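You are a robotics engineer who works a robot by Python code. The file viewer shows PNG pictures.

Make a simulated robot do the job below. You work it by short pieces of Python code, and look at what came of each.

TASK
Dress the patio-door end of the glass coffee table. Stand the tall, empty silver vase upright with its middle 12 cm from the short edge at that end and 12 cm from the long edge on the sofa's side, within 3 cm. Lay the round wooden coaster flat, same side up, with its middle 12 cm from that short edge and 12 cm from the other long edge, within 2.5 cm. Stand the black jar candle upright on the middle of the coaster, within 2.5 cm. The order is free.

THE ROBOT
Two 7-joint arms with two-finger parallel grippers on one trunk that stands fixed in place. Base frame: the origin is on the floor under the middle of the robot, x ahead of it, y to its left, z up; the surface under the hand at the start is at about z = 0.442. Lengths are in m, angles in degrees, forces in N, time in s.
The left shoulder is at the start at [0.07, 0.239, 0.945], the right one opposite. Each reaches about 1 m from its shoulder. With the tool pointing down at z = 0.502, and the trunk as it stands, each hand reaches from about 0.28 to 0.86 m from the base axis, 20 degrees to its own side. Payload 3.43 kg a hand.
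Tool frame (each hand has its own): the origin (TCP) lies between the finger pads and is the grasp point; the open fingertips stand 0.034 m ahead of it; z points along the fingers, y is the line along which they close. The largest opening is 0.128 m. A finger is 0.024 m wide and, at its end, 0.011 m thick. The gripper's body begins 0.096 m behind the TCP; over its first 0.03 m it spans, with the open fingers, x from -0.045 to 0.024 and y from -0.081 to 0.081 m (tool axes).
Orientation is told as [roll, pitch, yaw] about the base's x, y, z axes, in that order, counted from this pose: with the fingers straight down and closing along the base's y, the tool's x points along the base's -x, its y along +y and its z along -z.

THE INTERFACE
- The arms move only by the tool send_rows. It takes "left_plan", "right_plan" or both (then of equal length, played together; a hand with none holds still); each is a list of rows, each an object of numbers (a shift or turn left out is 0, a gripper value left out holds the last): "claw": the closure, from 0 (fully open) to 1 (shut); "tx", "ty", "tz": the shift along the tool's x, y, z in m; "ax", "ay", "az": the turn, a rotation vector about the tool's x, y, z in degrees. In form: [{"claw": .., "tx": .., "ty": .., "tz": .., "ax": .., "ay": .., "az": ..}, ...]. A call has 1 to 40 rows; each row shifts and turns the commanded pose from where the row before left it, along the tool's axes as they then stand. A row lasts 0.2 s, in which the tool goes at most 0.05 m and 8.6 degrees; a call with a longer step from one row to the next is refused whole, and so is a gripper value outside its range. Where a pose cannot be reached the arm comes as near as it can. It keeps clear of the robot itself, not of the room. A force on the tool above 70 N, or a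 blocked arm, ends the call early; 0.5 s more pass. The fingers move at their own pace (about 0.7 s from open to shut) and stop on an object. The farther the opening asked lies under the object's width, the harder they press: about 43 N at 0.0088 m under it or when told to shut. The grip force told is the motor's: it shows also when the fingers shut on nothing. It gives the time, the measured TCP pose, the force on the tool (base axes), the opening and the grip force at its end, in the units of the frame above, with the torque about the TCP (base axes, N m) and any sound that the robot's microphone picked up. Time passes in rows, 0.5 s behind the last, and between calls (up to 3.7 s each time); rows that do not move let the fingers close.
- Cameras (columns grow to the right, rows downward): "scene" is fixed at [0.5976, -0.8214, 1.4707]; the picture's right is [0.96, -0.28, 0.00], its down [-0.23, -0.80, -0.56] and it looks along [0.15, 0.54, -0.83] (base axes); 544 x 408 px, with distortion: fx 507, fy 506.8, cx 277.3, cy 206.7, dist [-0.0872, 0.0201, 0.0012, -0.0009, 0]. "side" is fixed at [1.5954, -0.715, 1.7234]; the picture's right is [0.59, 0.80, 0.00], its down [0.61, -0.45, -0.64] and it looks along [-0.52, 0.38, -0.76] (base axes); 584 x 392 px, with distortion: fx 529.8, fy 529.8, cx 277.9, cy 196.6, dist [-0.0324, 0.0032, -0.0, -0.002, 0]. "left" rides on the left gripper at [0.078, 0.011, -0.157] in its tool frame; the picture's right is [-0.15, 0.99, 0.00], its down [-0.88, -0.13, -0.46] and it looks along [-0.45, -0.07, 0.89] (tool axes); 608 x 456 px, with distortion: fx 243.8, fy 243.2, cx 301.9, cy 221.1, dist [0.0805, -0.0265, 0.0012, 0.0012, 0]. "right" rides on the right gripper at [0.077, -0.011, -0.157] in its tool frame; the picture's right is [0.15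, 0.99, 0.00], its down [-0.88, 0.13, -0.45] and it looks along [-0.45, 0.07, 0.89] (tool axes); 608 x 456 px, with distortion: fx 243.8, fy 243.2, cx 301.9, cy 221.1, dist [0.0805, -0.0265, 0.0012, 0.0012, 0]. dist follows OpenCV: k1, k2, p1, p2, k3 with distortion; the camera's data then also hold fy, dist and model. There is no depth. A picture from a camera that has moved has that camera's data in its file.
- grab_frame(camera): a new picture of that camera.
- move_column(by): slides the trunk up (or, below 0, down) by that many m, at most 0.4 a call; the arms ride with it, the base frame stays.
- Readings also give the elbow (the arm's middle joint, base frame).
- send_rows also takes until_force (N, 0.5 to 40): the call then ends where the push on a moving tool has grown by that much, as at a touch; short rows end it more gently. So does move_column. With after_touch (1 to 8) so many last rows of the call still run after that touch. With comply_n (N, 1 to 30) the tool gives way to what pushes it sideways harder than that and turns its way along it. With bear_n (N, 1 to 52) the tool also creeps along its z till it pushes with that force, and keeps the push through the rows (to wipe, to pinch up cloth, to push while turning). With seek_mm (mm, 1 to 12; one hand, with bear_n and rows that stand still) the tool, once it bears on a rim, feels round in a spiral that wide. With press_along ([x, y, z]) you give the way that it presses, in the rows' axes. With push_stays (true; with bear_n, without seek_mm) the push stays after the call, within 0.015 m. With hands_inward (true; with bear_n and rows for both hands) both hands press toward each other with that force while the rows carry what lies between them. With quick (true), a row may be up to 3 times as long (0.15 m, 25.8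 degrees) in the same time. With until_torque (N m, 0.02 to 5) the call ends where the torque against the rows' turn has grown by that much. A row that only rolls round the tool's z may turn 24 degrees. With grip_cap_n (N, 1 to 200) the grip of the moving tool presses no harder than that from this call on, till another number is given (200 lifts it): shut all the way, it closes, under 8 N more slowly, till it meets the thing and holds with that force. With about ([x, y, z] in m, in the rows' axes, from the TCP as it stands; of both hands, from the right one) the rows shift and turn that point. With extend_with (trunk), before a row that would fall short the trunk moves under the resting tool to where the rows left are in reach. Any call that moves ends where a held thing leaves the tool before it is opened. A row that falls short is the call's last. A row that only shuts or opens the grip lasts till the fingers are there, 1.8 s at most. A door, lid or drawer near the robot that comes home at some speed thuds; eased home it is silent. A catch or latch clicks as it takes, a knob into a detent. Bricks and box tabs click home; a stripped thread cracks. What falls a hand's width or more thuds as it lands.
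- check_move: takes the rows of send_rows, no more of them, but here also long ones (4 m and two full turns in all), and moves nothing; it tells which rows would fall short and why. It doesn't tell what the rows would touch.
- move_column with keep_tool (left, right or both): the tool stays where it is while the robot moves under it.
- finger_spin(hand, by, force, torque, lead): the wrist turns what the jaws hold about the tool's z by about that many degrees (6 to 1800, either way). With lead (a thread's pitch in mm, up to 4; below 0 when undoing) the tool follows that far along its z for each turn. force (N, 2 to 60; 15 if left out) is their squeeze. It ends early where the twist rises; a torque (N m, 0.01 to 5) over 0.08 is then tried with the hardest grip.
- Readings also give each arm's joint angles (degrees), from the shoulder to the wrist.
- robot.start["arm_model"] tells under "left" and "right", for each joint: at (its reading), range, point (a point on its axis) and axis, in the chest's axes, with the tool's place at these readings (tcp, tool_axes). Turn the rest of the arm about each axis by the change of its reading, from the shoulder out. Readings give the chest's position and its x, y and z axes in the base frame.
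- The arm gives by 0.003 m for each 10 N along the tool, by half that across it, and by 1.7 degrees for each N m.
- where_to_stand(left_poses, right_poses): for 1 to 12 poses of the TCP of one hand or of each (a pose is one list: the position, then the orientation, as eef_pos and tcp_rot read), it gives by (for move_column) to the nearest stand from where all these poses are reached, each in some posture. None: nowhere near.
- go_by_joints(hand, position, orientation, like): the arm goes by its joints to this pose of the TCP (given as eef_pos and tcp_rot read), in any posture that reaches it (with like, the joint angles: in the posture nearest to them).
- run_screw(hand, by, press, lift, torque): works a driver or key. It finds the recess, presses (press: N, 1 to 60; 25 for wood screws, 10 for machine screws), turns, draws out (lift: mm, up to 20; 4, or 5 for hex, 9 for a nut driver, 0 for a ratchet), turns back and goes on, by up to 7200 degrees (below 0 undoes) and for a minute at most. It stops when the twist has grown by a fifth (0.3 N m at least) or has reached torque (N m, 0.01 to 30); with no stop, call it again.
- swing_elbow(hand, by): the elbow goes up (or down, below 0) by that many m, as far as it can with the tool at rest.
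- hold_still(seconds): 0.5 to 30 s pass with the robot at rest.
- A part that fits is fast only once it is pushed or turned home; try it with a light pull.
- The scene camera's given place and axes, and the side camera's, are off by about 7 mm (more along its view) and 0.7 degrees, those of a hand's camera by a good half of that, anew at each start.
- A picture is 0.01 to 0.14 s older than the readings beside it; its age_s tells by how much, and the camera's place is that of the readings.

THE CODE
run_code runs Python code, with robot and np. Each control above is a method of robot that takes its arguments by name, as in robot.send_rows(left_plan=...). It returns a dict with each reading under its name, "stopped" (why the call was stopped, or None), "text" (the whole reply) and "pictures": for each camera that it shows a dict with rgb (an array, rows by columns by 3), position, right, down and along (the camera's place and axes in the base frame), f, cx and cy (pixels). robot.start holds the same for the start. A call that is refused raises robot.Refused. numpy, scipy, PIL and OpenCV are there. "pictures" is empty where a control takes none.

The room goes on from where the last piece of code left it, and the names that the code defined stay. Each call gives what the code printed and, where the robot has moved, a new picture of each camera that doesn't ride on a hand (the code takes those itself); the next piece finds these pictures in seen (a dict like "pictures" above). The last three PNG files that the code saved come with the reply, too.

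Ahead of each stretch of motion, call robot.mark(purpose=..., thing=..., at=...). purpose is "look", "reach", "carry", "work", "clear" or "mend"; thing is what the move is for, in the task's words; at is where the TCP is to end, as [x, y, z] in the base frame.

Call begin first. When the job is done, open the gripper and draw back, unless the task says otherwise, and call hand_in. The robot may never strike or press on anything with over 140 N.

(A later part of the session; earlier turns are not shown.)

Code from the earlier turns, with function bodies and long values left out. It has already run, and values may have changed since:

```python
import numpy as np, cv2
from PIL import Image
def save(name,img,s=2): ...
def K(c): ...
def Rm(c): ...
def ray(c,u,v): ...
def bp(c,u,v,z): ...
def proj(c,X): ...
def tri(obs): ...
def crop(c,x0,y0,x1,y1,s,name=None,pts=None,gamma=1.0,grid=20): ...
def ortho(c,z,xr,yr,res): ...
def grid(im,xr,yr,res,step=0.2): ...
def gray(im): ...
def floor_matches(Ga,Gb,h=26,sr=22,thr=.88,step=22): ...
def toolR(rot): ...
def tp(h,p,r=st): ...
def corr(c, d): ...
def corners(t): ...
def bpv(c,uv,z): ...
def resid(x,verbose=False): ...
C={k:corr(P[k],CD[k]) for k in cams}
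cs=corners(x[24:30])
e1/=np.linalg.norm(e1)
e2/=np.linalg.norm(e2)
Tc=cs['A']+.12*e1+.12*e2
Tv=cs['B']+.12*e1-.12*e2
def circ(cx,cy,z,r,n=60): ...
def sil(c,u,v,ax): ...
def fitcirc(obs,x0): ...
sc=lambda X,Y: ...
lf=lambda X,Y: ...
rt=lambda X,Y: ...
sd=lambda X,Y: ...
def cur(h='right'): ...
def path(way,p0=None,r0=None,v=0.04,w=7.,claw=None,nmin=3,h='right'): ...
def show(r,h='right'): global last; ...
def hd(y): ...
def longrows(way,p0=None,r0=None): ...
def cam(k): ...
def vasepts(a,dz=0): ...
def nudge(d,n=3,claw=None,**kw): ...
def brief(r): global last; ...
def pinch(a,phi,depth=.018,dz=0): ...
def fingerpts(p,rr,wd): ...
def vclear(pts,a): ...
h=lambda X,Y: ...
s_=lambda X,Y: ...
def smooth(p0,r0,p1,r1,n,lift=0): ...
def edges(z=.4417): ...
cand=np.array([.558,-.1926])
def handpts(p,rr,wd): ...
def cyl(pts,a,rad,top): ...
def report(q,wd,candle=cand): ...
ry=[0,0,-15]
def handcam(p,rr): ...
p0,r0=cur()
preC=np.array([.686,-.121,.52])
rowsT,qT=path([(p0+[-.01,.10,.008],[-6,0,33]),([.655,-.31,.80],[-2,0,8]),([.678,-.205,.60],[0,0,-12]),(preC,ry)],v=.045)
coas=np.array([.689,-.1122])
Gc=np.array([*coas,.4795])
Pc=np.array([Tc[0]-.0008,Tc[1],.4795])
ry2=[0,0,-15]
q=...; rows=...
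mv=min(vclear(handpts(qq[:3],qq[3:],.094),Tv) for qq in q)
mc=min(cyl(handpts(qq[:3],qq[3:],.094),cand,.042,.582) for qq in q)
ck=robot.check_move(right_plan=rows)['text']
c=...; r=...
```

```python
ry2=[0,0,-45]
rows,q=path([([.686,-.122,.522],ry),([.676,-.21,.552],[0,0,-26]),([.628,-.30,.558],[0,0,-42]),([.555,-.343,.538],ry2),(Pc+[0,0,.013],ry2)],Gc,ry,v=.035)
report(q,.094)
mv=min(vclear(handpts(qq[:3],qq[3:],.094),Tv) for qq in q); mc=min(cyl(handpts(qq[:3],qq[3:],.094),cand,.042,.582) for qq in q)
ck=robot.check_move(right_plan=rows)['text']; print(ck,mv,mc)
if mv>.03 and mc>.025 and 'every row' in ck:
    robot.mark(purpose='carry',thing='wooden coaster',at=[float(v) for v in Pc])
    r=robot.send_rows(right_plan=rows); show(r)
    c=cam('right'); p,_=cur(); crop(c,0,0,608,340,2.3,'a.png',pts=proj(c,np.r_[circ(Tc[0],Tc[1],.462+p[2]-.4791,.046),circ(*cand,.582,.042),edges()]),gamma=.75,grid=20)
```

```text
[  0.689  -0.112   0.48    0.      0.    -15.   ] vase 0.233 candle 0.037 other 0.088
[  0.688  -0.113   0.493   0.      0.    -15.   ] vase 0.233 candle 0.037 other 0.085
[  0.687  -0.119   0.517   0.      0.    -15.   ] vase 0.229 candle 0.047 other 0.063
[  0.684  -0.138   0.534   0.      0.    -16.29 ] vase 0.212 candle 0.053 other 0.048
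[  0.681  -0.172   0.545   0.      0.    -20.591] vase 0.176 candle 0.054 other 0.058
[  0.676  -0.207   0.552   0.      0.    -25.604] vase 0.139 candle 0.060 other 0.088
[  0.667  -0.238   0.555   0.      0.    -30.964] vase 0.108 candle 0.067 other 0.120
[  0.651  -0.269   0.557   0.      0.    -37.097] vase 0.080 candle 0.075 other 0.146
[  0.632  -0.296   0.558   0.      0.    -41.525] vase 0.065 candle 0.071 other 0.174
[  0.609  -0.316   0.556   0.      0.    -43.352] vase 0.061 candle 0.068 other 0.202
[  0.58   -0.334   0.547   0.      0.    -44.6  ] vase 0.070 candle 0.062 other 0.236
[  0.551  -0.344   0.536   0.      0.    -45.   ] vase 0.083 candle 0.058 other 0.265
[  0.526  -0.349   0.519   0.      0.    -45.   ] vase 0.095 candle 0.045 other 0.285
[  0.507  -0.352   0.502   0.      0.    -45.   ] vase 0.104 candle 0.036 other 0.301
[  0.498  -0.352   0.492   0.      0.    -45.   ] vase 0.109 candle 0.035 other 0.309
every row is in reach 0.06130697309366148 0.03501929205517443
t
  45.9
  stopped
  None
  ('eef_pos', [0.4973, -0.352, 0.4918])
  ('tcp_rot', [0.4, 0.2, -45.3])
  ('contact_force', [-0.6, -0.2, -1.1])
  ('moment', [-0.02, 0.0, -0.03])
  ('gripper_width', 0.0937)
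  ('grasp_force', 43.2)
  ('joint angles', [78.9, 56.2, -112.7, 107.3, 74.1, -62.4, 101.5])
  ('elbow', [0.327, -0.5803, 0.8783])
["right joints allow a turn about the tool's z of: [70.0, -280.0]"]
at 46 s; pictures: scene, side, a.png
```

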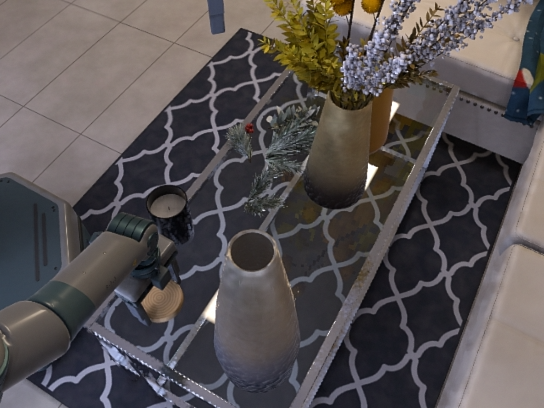

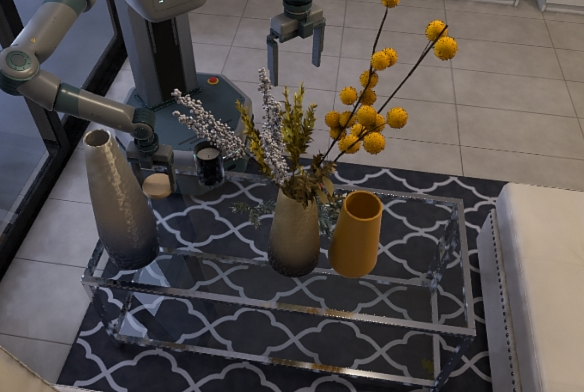

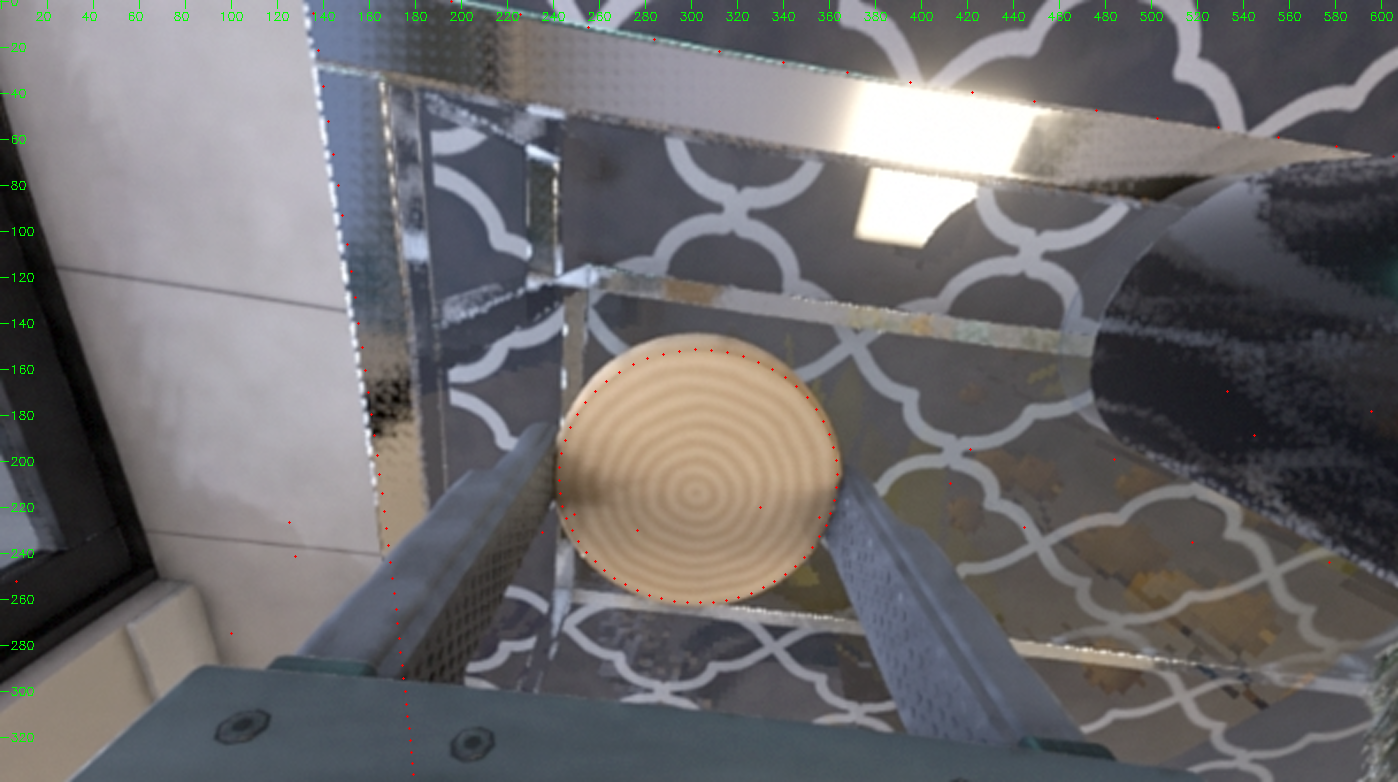

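```python
rows,q=path([(Pc+[-.0005,-.0005,-.004],ry2)],Pc+[0,0,.013],ry2,v=.004)
r=robot.send_rows(right_plan=rows,until_force=3); brief(r)
```

```text
47.8 stopped in row 7 (right hand): the force on the tool changed by as much as was asked; the commanded pose now lies on the row's line, as far along as the tool got [0.4983, -0.3515, 0.4785] [0.4, 0.2, -45.3] F [-0.1, 0.7, -0.5] M [-0.01, 0.03, 0.01] w 0.0937 42.9 []
at 48 s; pictures: scene, side
```

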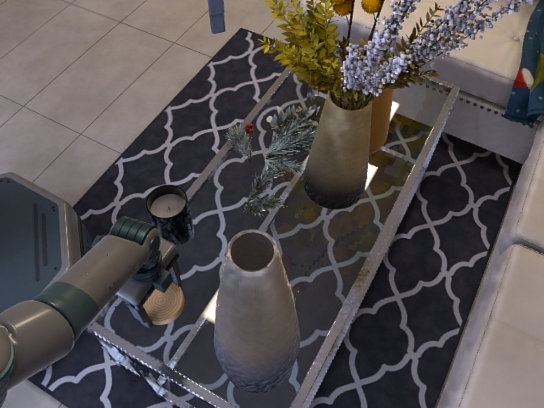

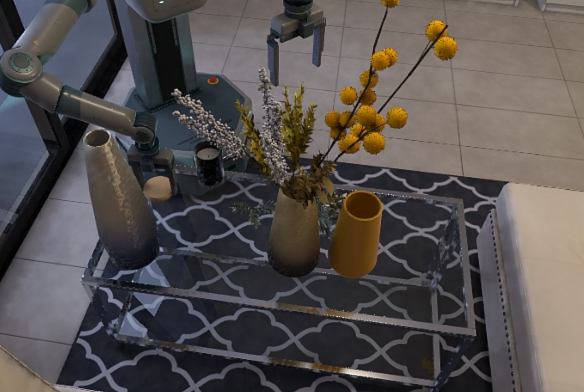

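```python
p0,r0=cur()
Gk=np.array([*cand,.54]); preK=np.array([cand[0]-.001,cand[1]-.003,.628])
rows,q=path([(p0+[0,0,.06],ry2),([p0[0]+.006,p0[1]+.018,.62],ry2),([.532,-.262,.648],ry2),(preK,ry2)],v=.04)
report(q,.124)
mc=min(cyl(handpts(qq[:3],qq[3:],.124),cand,.042,.582) for qq in q)
ck=robot.check_move(right_plan=rows)['text']; print(ck,mc)
if mc>.015 and 'every row' in ck:
    robot.mark(purpose='clear',thing='wooden coaster',at=[float(v) for v in q[3,:3]])
    r=robot.send_rows(right_plan=[{'claw':1-.124/.128}]); brief(r)
    robot.mark(purpose='reach',thing='black jar candle',at=[float(v) for v in Gk])
    r=robot.send_rows(right_plan=rows); show(r)
    c=cam('right'); crop(c,0,0,608,340,2.3,'a.png',pts=proj(c,np.r_[circ(Tc[0],Tc[1],.462,.046),circ(*cand,.582,.042),edges()]),gamma=.75,grid=20)
```

```text
[  0.498  -0.352   0.478   0.4     0.2   -45.3  ] vase 0.108 candle 0.035 other 0.315
[  0.498  -0.352   0.491   0.279   0.139 -45.209] vase 0.109 candle 0.035 other 0.310
[ 4.9800e-01 -3.5200e-01  5.1900e-01  6.1000e-02  3.1000e-02 -4.5046e+01] vase 0.112 candle 0.047 other 0.303
[  0.499  -0.351   0.556   0.      0.    -45.   ] vase 0.117 candle 0.048 other 0.296
[  0.501  -0.343   0.596   0.      0.    -45.   ] vase 0.125 candle 0.041 other 0.281
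[  0.505  -0.331   0.623   0.      0.    -45.   ] vase 0.135 candle 0.029 other 0.260
[  0.516  -0.302   0.64    0.      0.    -45.   ] vase 0.150 candle 0.024 other 0.227
[  0.531  -0.265   0.648   0.      0.    -45.   ] vase 0.166 candle 0.032 other 0.191
[  0.543  -0.232   0.644   0.      0.    -45.   ] vase 0.181 candle 0.028 other 0.162
[  0.553  -0.207   0.635   0.      0.    -45.   ] vase 0.195 candle 0.020 other 0.146
[  0.557  -0.196   0.628   0.      0.    -45.   ] vase 0.201 candle 0.022 other 0.141
every row is in reach 0.019513500880422332
48.7 None [0.4985, -0.3506, 0.4783] [0.4, 0.1, -45.3] F [-0.4, 0.5, 0.5] M [0.0, -0.02, -0.02] w 0.1238 0.0 []
t
  51.2
  stopped
  None
  ('eef_pos', [0.5544, -0.1954, 0.6266])
  ('tcp_rot', [-0.4, -0.2, -44.9])
  ('contact_force', [0.7, -0.3, 0.4])
  ('moment', [0.01, 0.01, -0.01])
  ('gripper_width', 0.1238)
  ('grasp_force', 0.0)
  ('joint angles', [90.1, 38.9, -105.3, 106.8, 86.6, -76.3, 113.1])
  ('elbow', [0.4211, -0.4838, 0.9367])
["right joints allow a turn about the tool's z of: [50.0, -280.0]"]
at 51 s; pictures: scene, side, a.png
```

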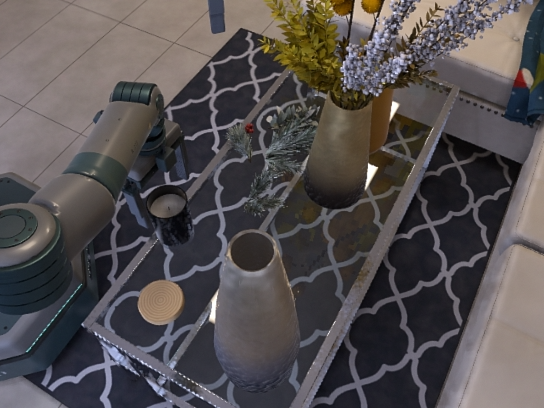

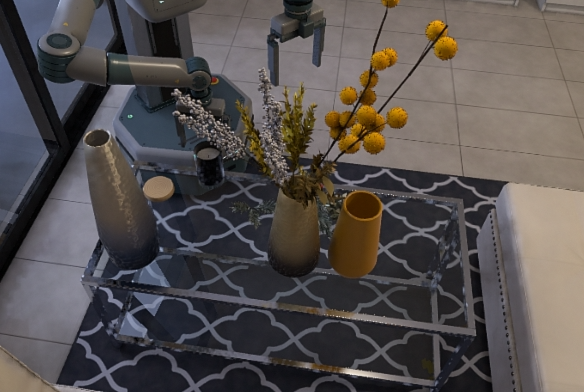

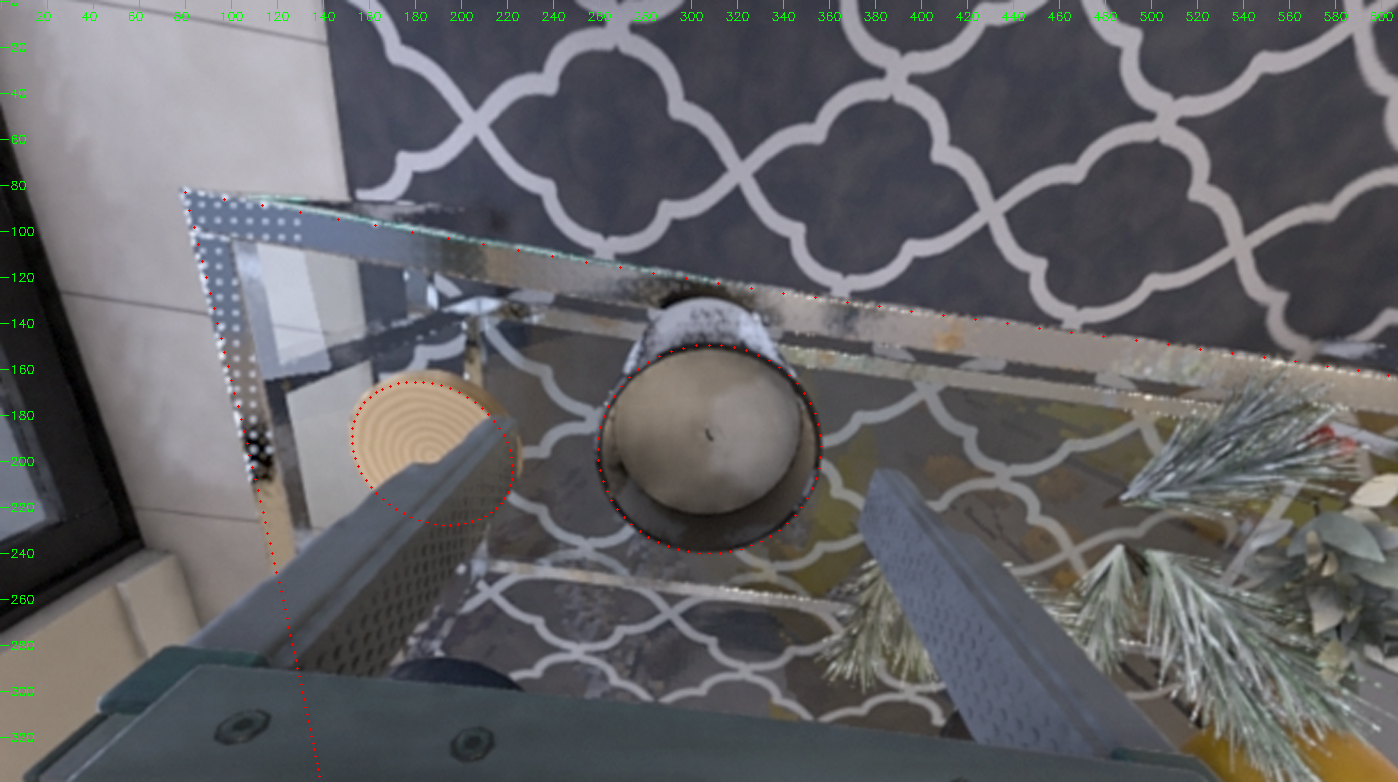

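```python
rows,q=path([([cand[0],cand[1],.60],ry2),(Gk,ry2)],v=.025)
r=robot.send_rows(right_plan=rows+[{},{'claw':1.0}]); show(r)
c=cam('right'); crop(c,0,0,608,340,2.3,'a.png',pts=proj(c,np.r_[circ(Tc[0],Tc[1],.462,.046),circ(*cand,.582,.042),edges()]),gamma=.75,grid=20)
```

```text
t
  54.6
  stopped
  None
  ('eef_pos', [0.5603, -0.1911, 0.5403])
  ('tcp_rot', [0.2, 0.1, -45.0])
  ('contact_force', [-1.2, -1.4, 0.1])
  ('moment', [0.01, 0.2, 0.04])
  ('gripper_width', 0.0853)
  ('grasp_force', 42.6)
  ('joint angles', [82.0, 36.6, -107.6, 101.3, 79.7, -69.8, 112.4])
  ('elbow', [0.4302, -0.4703, 0.8834])
["right joints allow a turn about the tool's z of: [60.0, -290.0]"]
at 55 s; pictures: scene, side, a.png
```

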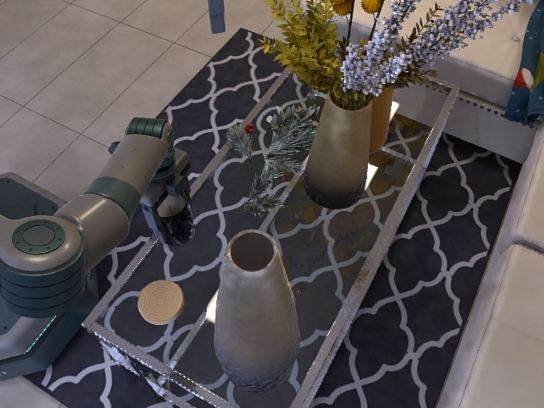

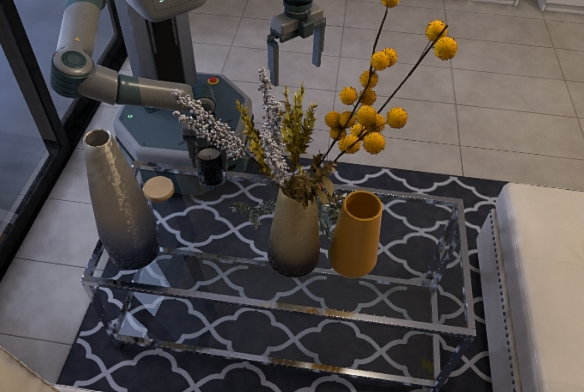

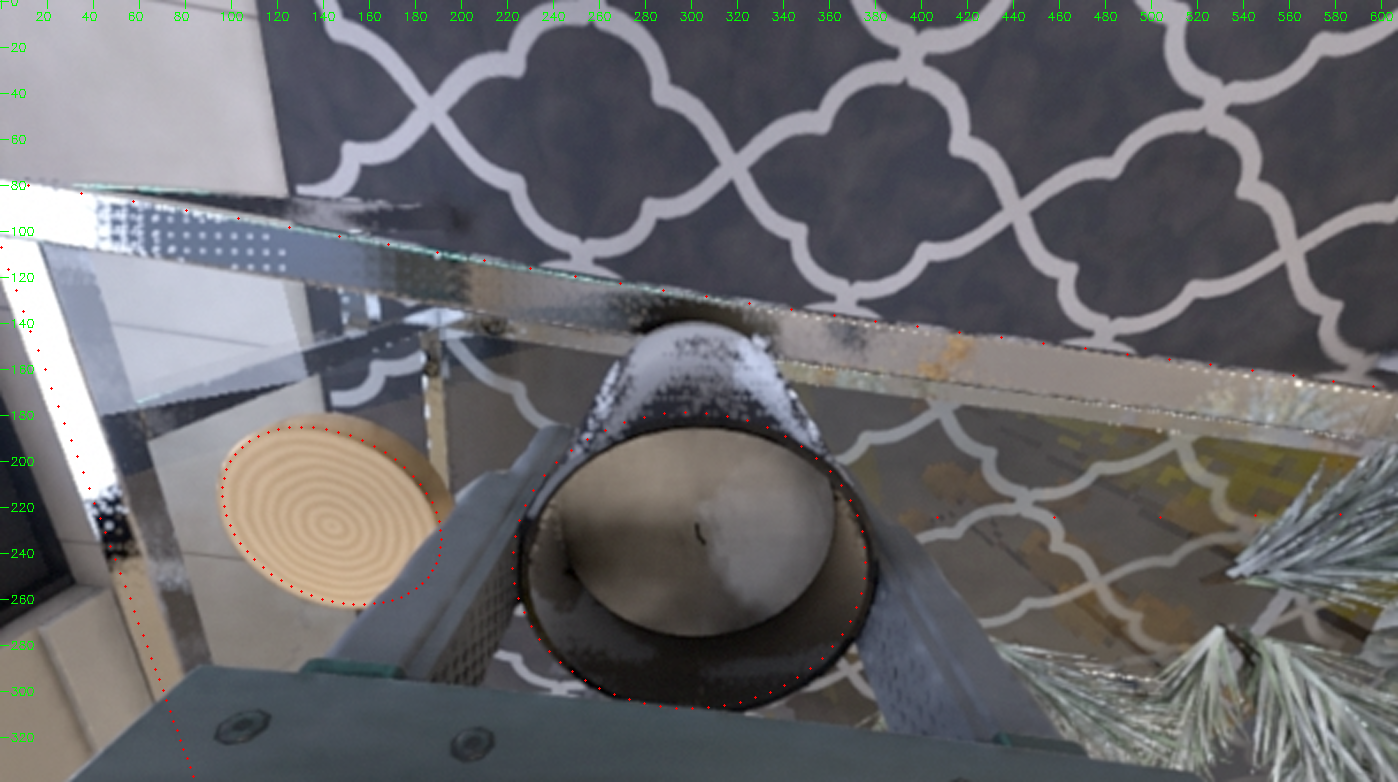

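```python
p0,r0=cur()
Pk=np.array([.4975,-.3505,.561])
robot.mark(purpose='carry',thing='black jar candle',at=[float(v) for v in Pk])
rows,q=path([(p0+[-.003,-.008,.04],ry2),([.527,-.275,.60],ry2),(Pk+[.002,.006,.024],ry2),(Pk+[0,0,.012],ry2)],v=.025)
print(min(vclear(handpts(qq[:3],qq[3:],.085),Tv) for qq in q),len(rows))
r=robot.send_rows(right_plan=rows); show(r)
c=cam('right'); p,_=cur()
pts=np.r_[circ(Tc[0],Tc[1],.462,.046),circ(Tc[0],Tc[1],.582+p[2]-.5403,.042),circ(Tc[0],Tc[1],.45+p[2]-.5403,.04),edges()]
crop(c,0,0,608,340,2.3,'a.png',pts=proj(c,pts),gamma=.75,grid=20)
cS,cD=cam('scene'),cam('side')
Image.fromarray(np.concatenate([crop(cS,100,230,220,350,6,pts=proj(cS,pts),gamma=.7),crop(cD,100,110,220,230,6,pts=proj(cD,pts),gamma=.7)],1)).save('b.png')
```

```text
0.1196097528250134 11
t
  57.2
  stopped
  None
  ('eef_pos', [0.4984, -0.3501, 0.5744])
  ('tcp_rot', [-0.2, 0.1, -45.0])
  ('contact_force', [-0.8, 0.1, -4.8])
  ('moment', [0.0, -0.02, -0.04])
  ('gripper_width', 0.0853)
  ('grasp_force', 43.1)
  ('joint angles', [86.9, 59.2, -110.1, 113.3, 80.2, -70.7, 100.9])
  ('elbow', [0.3112, -0.5913, 0.9184])
["right joints allow a turn about the tool's z of: [70.0, -270.0]"]
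at 57 s; pictures: scene, side, a.png, b.png
```

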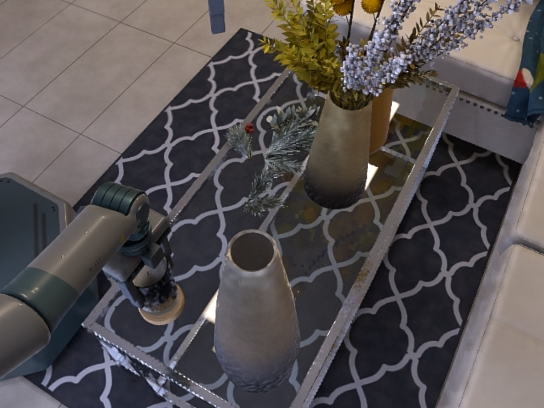

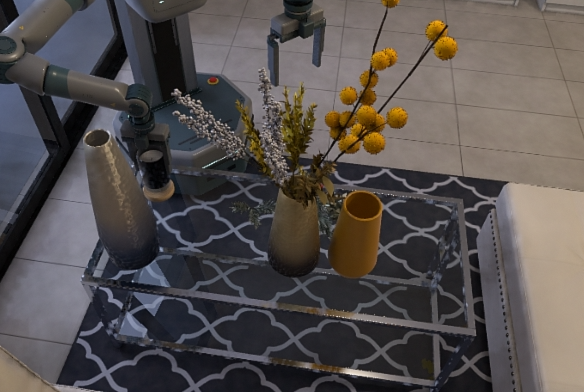

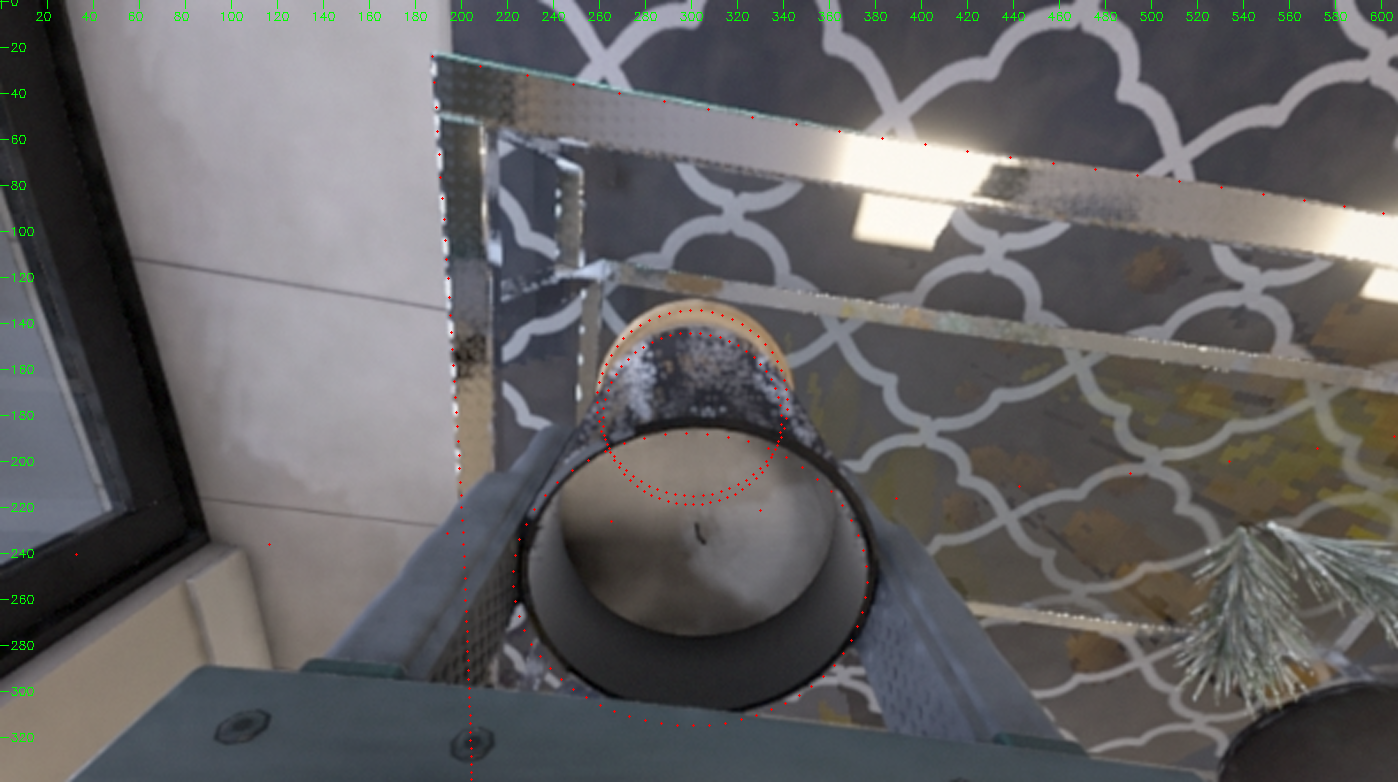

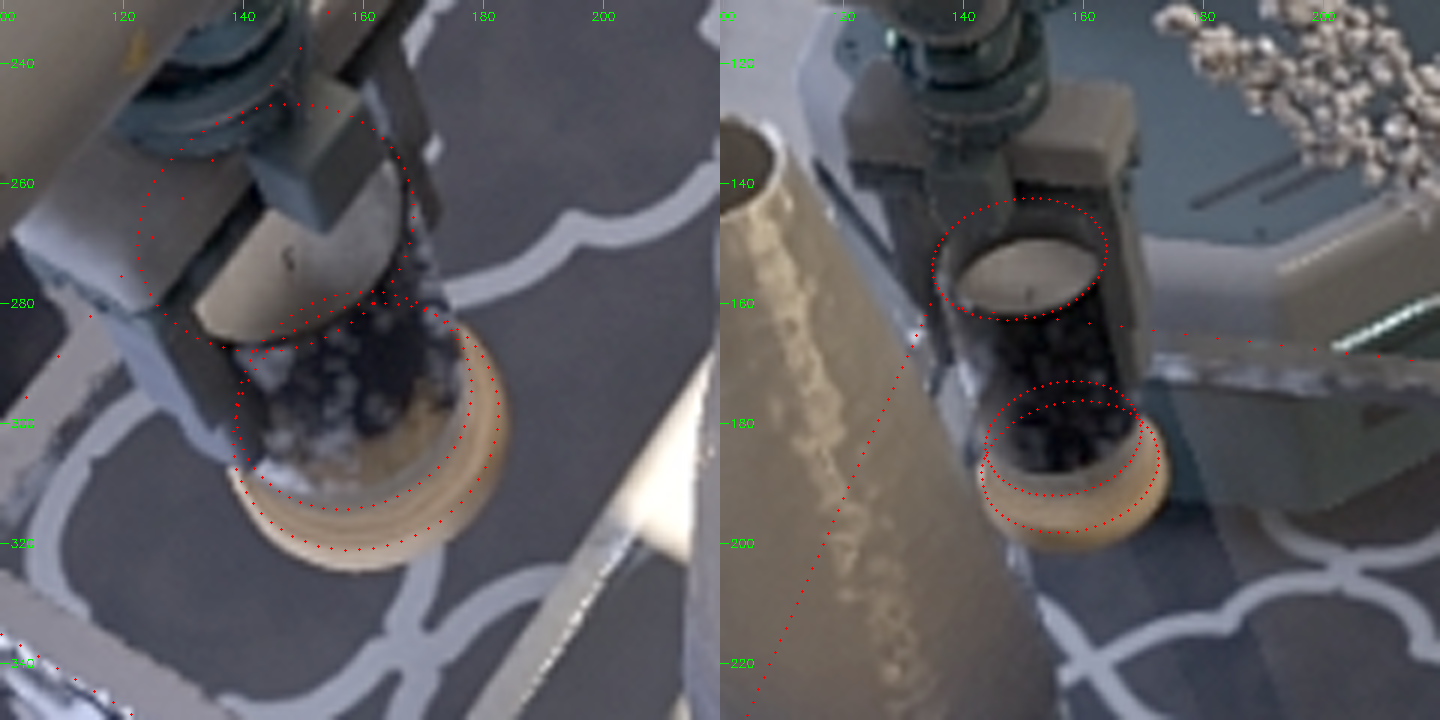

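```python
p0,r0=cur()
rows,q=path([([.4985,-.3512,.555],ry2)],v=.004)
r=robot.send_rows(right_plan=rows,until_force=5); brief(r)
```

```text
59.1 stopped in row 7 (right hand): the force on the tool changed by as much as was asked; the commanded pose now lies on the row's line, as far along as the tool got [0.498, -0.3507, 0.5606] [0.1, 0.0, -44.9] F [-0.1, 0.0, -4.0] M [0.0, -0.02, -0.01] w 0.0853 43.0 []
at 59 s; pictures: scene, side
```

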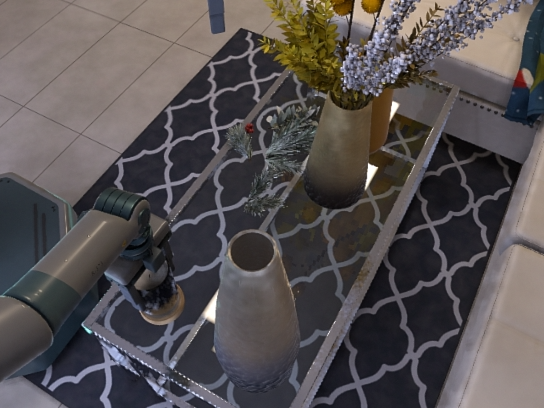

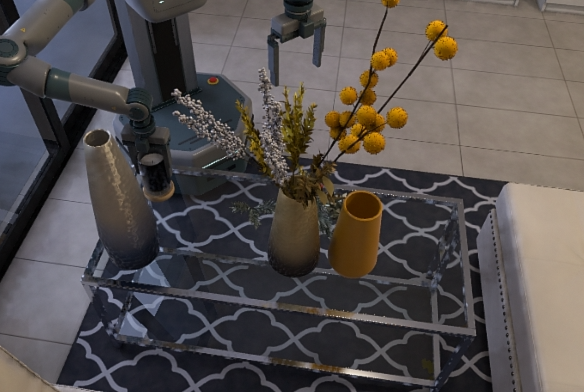

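```python
p0,r0=cur()
end=np.array([.465,-.335,.76])
rows,q=path([(p0+[0,0,.09],ry2),(end,ry2)],p0-[0,0,.0015],r0,v=.04)
print(min(vclear(handpts(qq[:3],qq[3:],.128),Tv) for qq in q), robot.check_move(right_plan=rows)['text'])
robot.mark(purpose='clear',thing='black jar candle',at=[float(v) for v in end])
r=robot.send_rows(right_plan=[{'tz':.0015},{},{'claw':0.0}]+rows); show(r)
c=cam('right'); cS,cD=cam('scene'),cam('side'); cL=cam('left')
pts=np.r_[circ(Tc[0],Tc[1],.462,.046),circ(Tc[0],Tc[1],.602,.042),circ(Tv[0],Tv[1],.896,.031),circ(Tv[0],Tv[1],.445,.06),edges()]
crop(c,0,0,608,340,2.3,'a.png',pts=proj(c,pts),gamma=.75,grid=20)
Image.fromarray(np.concatenate([crop(cS,80,200,330,408,3,pts=proj(cS,pts),gamma=.7),crop(cD,60,100,260,308,3,pts=proj(cD,pts),gamma=.7)],1)).save('b.png')
Image.fromarray(np.concatenate([crop(C['left'],140,60,400,300,2.5,gamma=.7),crop(cL,140,60,400,300,2.5,gamma=.7)],1)).save('c.png')
```

```text
0.1175698857665096 every row is in reach
t
  61.9
  stopped
  None
  ('eef_pos', [0.4647, -0.3358, 0.7597])
  ('tcp_rot', [0.2, -0.5, -45.4])
  ('contact_force', [0.0, 0.4, -0.3])
  ('moment', [0.02, -0.03, 0.01])
  ('gripper_width', 0.128)
  ('grasp_force', 0.1)
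  ('joint angles', [104.3, 63.3, -101.1, 123.8, 96.7, -88.5, 105.1])
  ('elbow', [0.2856, -0.6061, 0.9925])
["right joints allow a turn about the tool's z of: [60.0, -280.0]"]
at 62 s; pictures: scene, side, a.png, b.png, c.png
```

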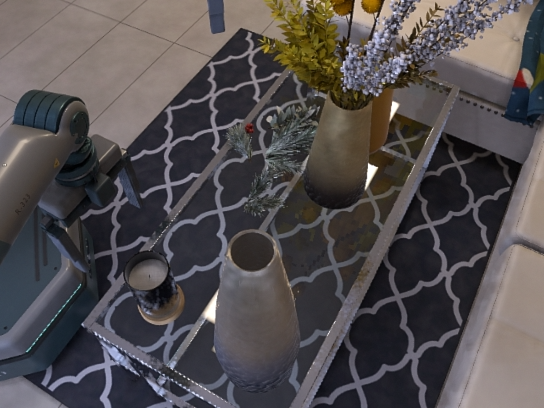

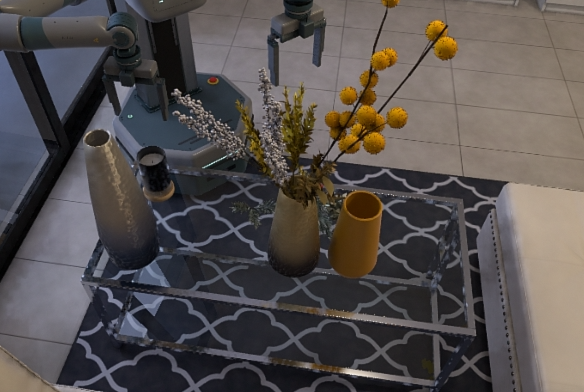

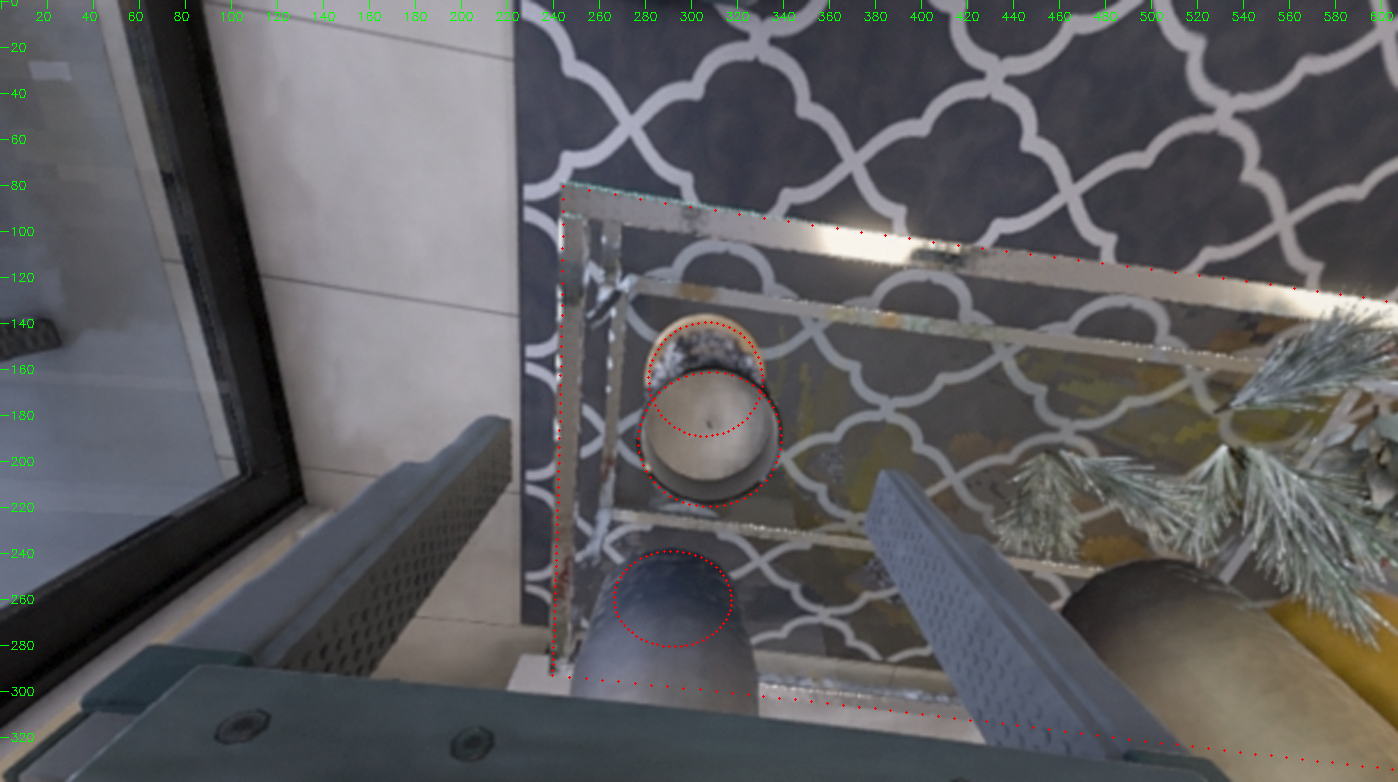

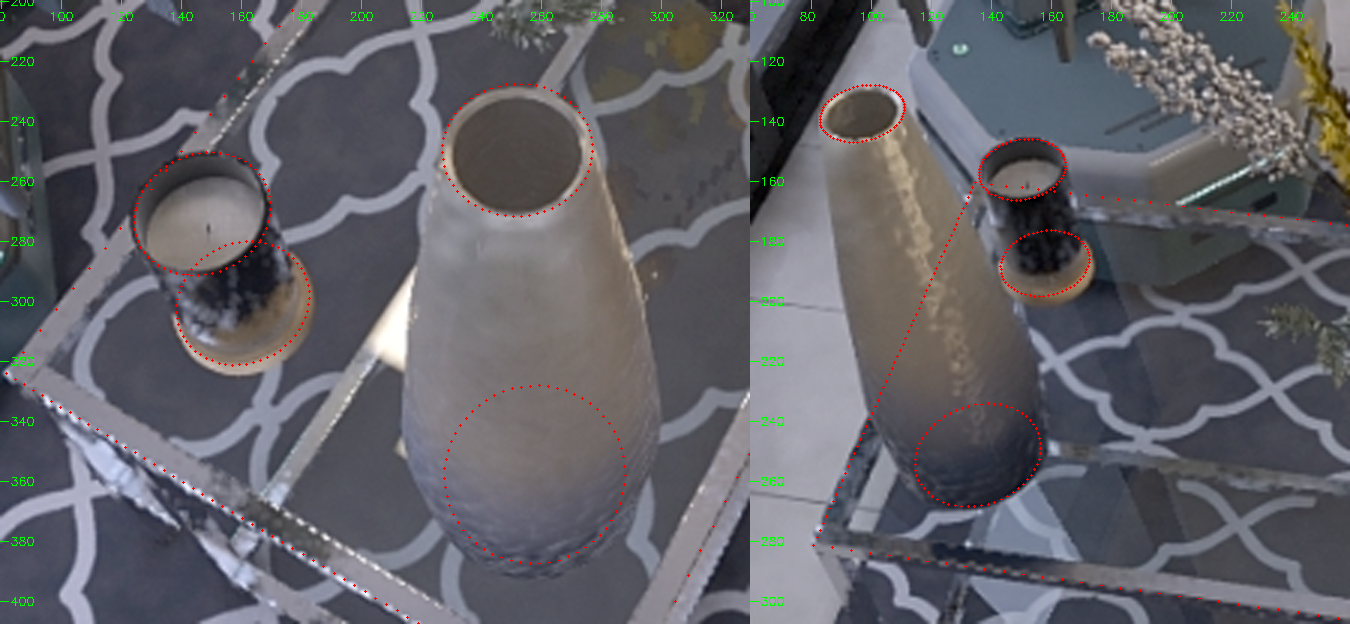

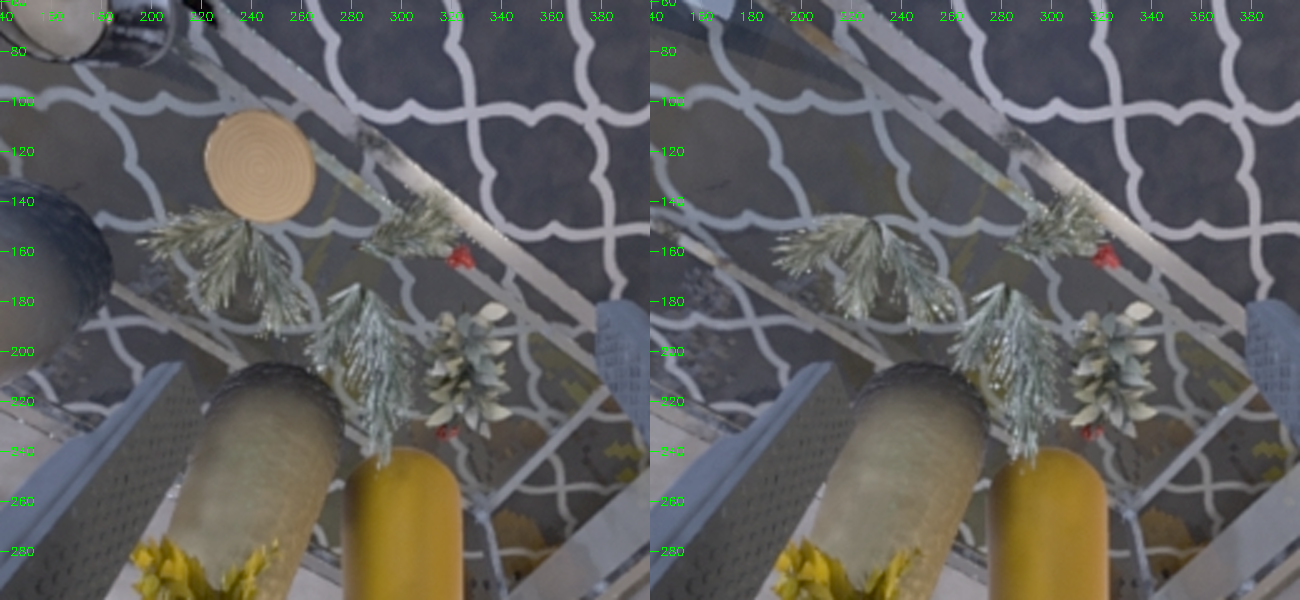

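```python
xr3,yr3,res3=(0.68,0.90),(-0.29,-0.07),0.0005
A_=ortho(C['left'],0.455,xr3,yr3,res3); B_=ortho(cL,0.455,xr3,yr3,res3)
Image.fromarray(((np.concatenate([grid(A_,xr3,yr3,res3,.05),grid(B_,xr3,yr3,res3,.05)],1)/255.)**.7*255).astype(np.uint8)).save('a.png')
def green(im):
    f=cv2.GaussianBlur(im.astype(np.float32),(0,0),3); return np.clip(f[...,1]-f[...,2]+2,0,None)*(f[...,1]>=f[...,0]-3)*(f[...,1]>62)
ga,gb=green(A_),green(B_); best=[]
ga[:,370:]=0; gb[:,370:]=0; ga[:50]=0; gb[:50]=0
for ang in range(-40,41,2):
    M=cv2.getRotationMatrix2D((180,200),ang,1); t=cv2.warpAffine(ga,M,ga.shape[::-1])
    m=cv2.matchTemplate(np.pad(gb,80),t,cv2.TM_CCOEFF_NORMED); _,mx,_,l=cv2.minMaxLoc(m); best.append((round(mx,3),ang,(np.array(l)-80)*res3))
print(sorted(best,key=lambda b:-b[0])[:3])
def tab(p): d=np.r_[p[:2],0]-np.r_[cs['A'][:2],0]; w=np.linalg.norm(cs['B']-cs['A']); return 'short %.3f near-long %.3f sofa-long %.3f'%(d@e1,d@e2,w-d@e2)
print('vase',tab(tri([(cS,80+518/3-.5,200+154/3-.5),(cD,60+(862-750)/3-.5,100+114/3-.5)])[0]))
print('candle wick',tab(tri([(cS,80+208/3-.5,200+231/3-.5),(cD,60+(1027-750)/3-.5,100+186/3-.5),(c,709/2.3-.5,425/2.3-.5)])[0]))
```

```text
[(0.83, 12, array([0.0035, 0.007 ])), (0.828, 10, array([0.0035, 0.007 ])), (0.82, 14, array([0.003 , 0.0065]))]
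vase short 0.119 near-long 0.354 sofa-long 0.120
candle wick short 0.119 near-long 0.118 sofa-long 0.356
at 62 s; pictures: a.png
```

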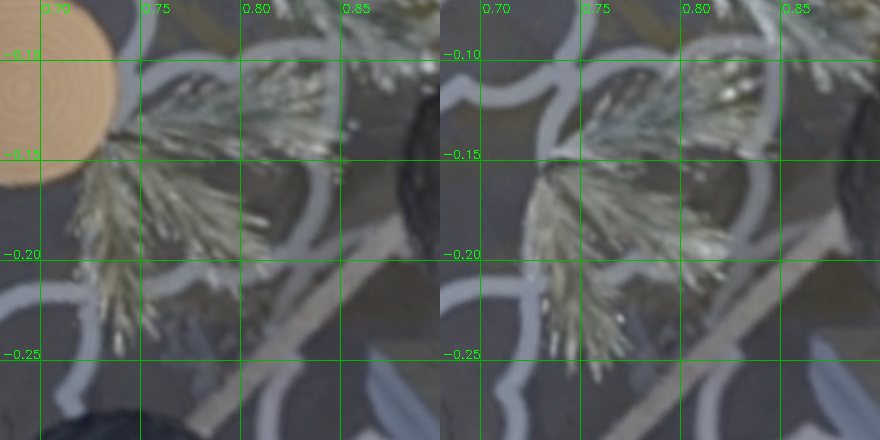

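Request:
hand_in()

```text
Handed in.
```

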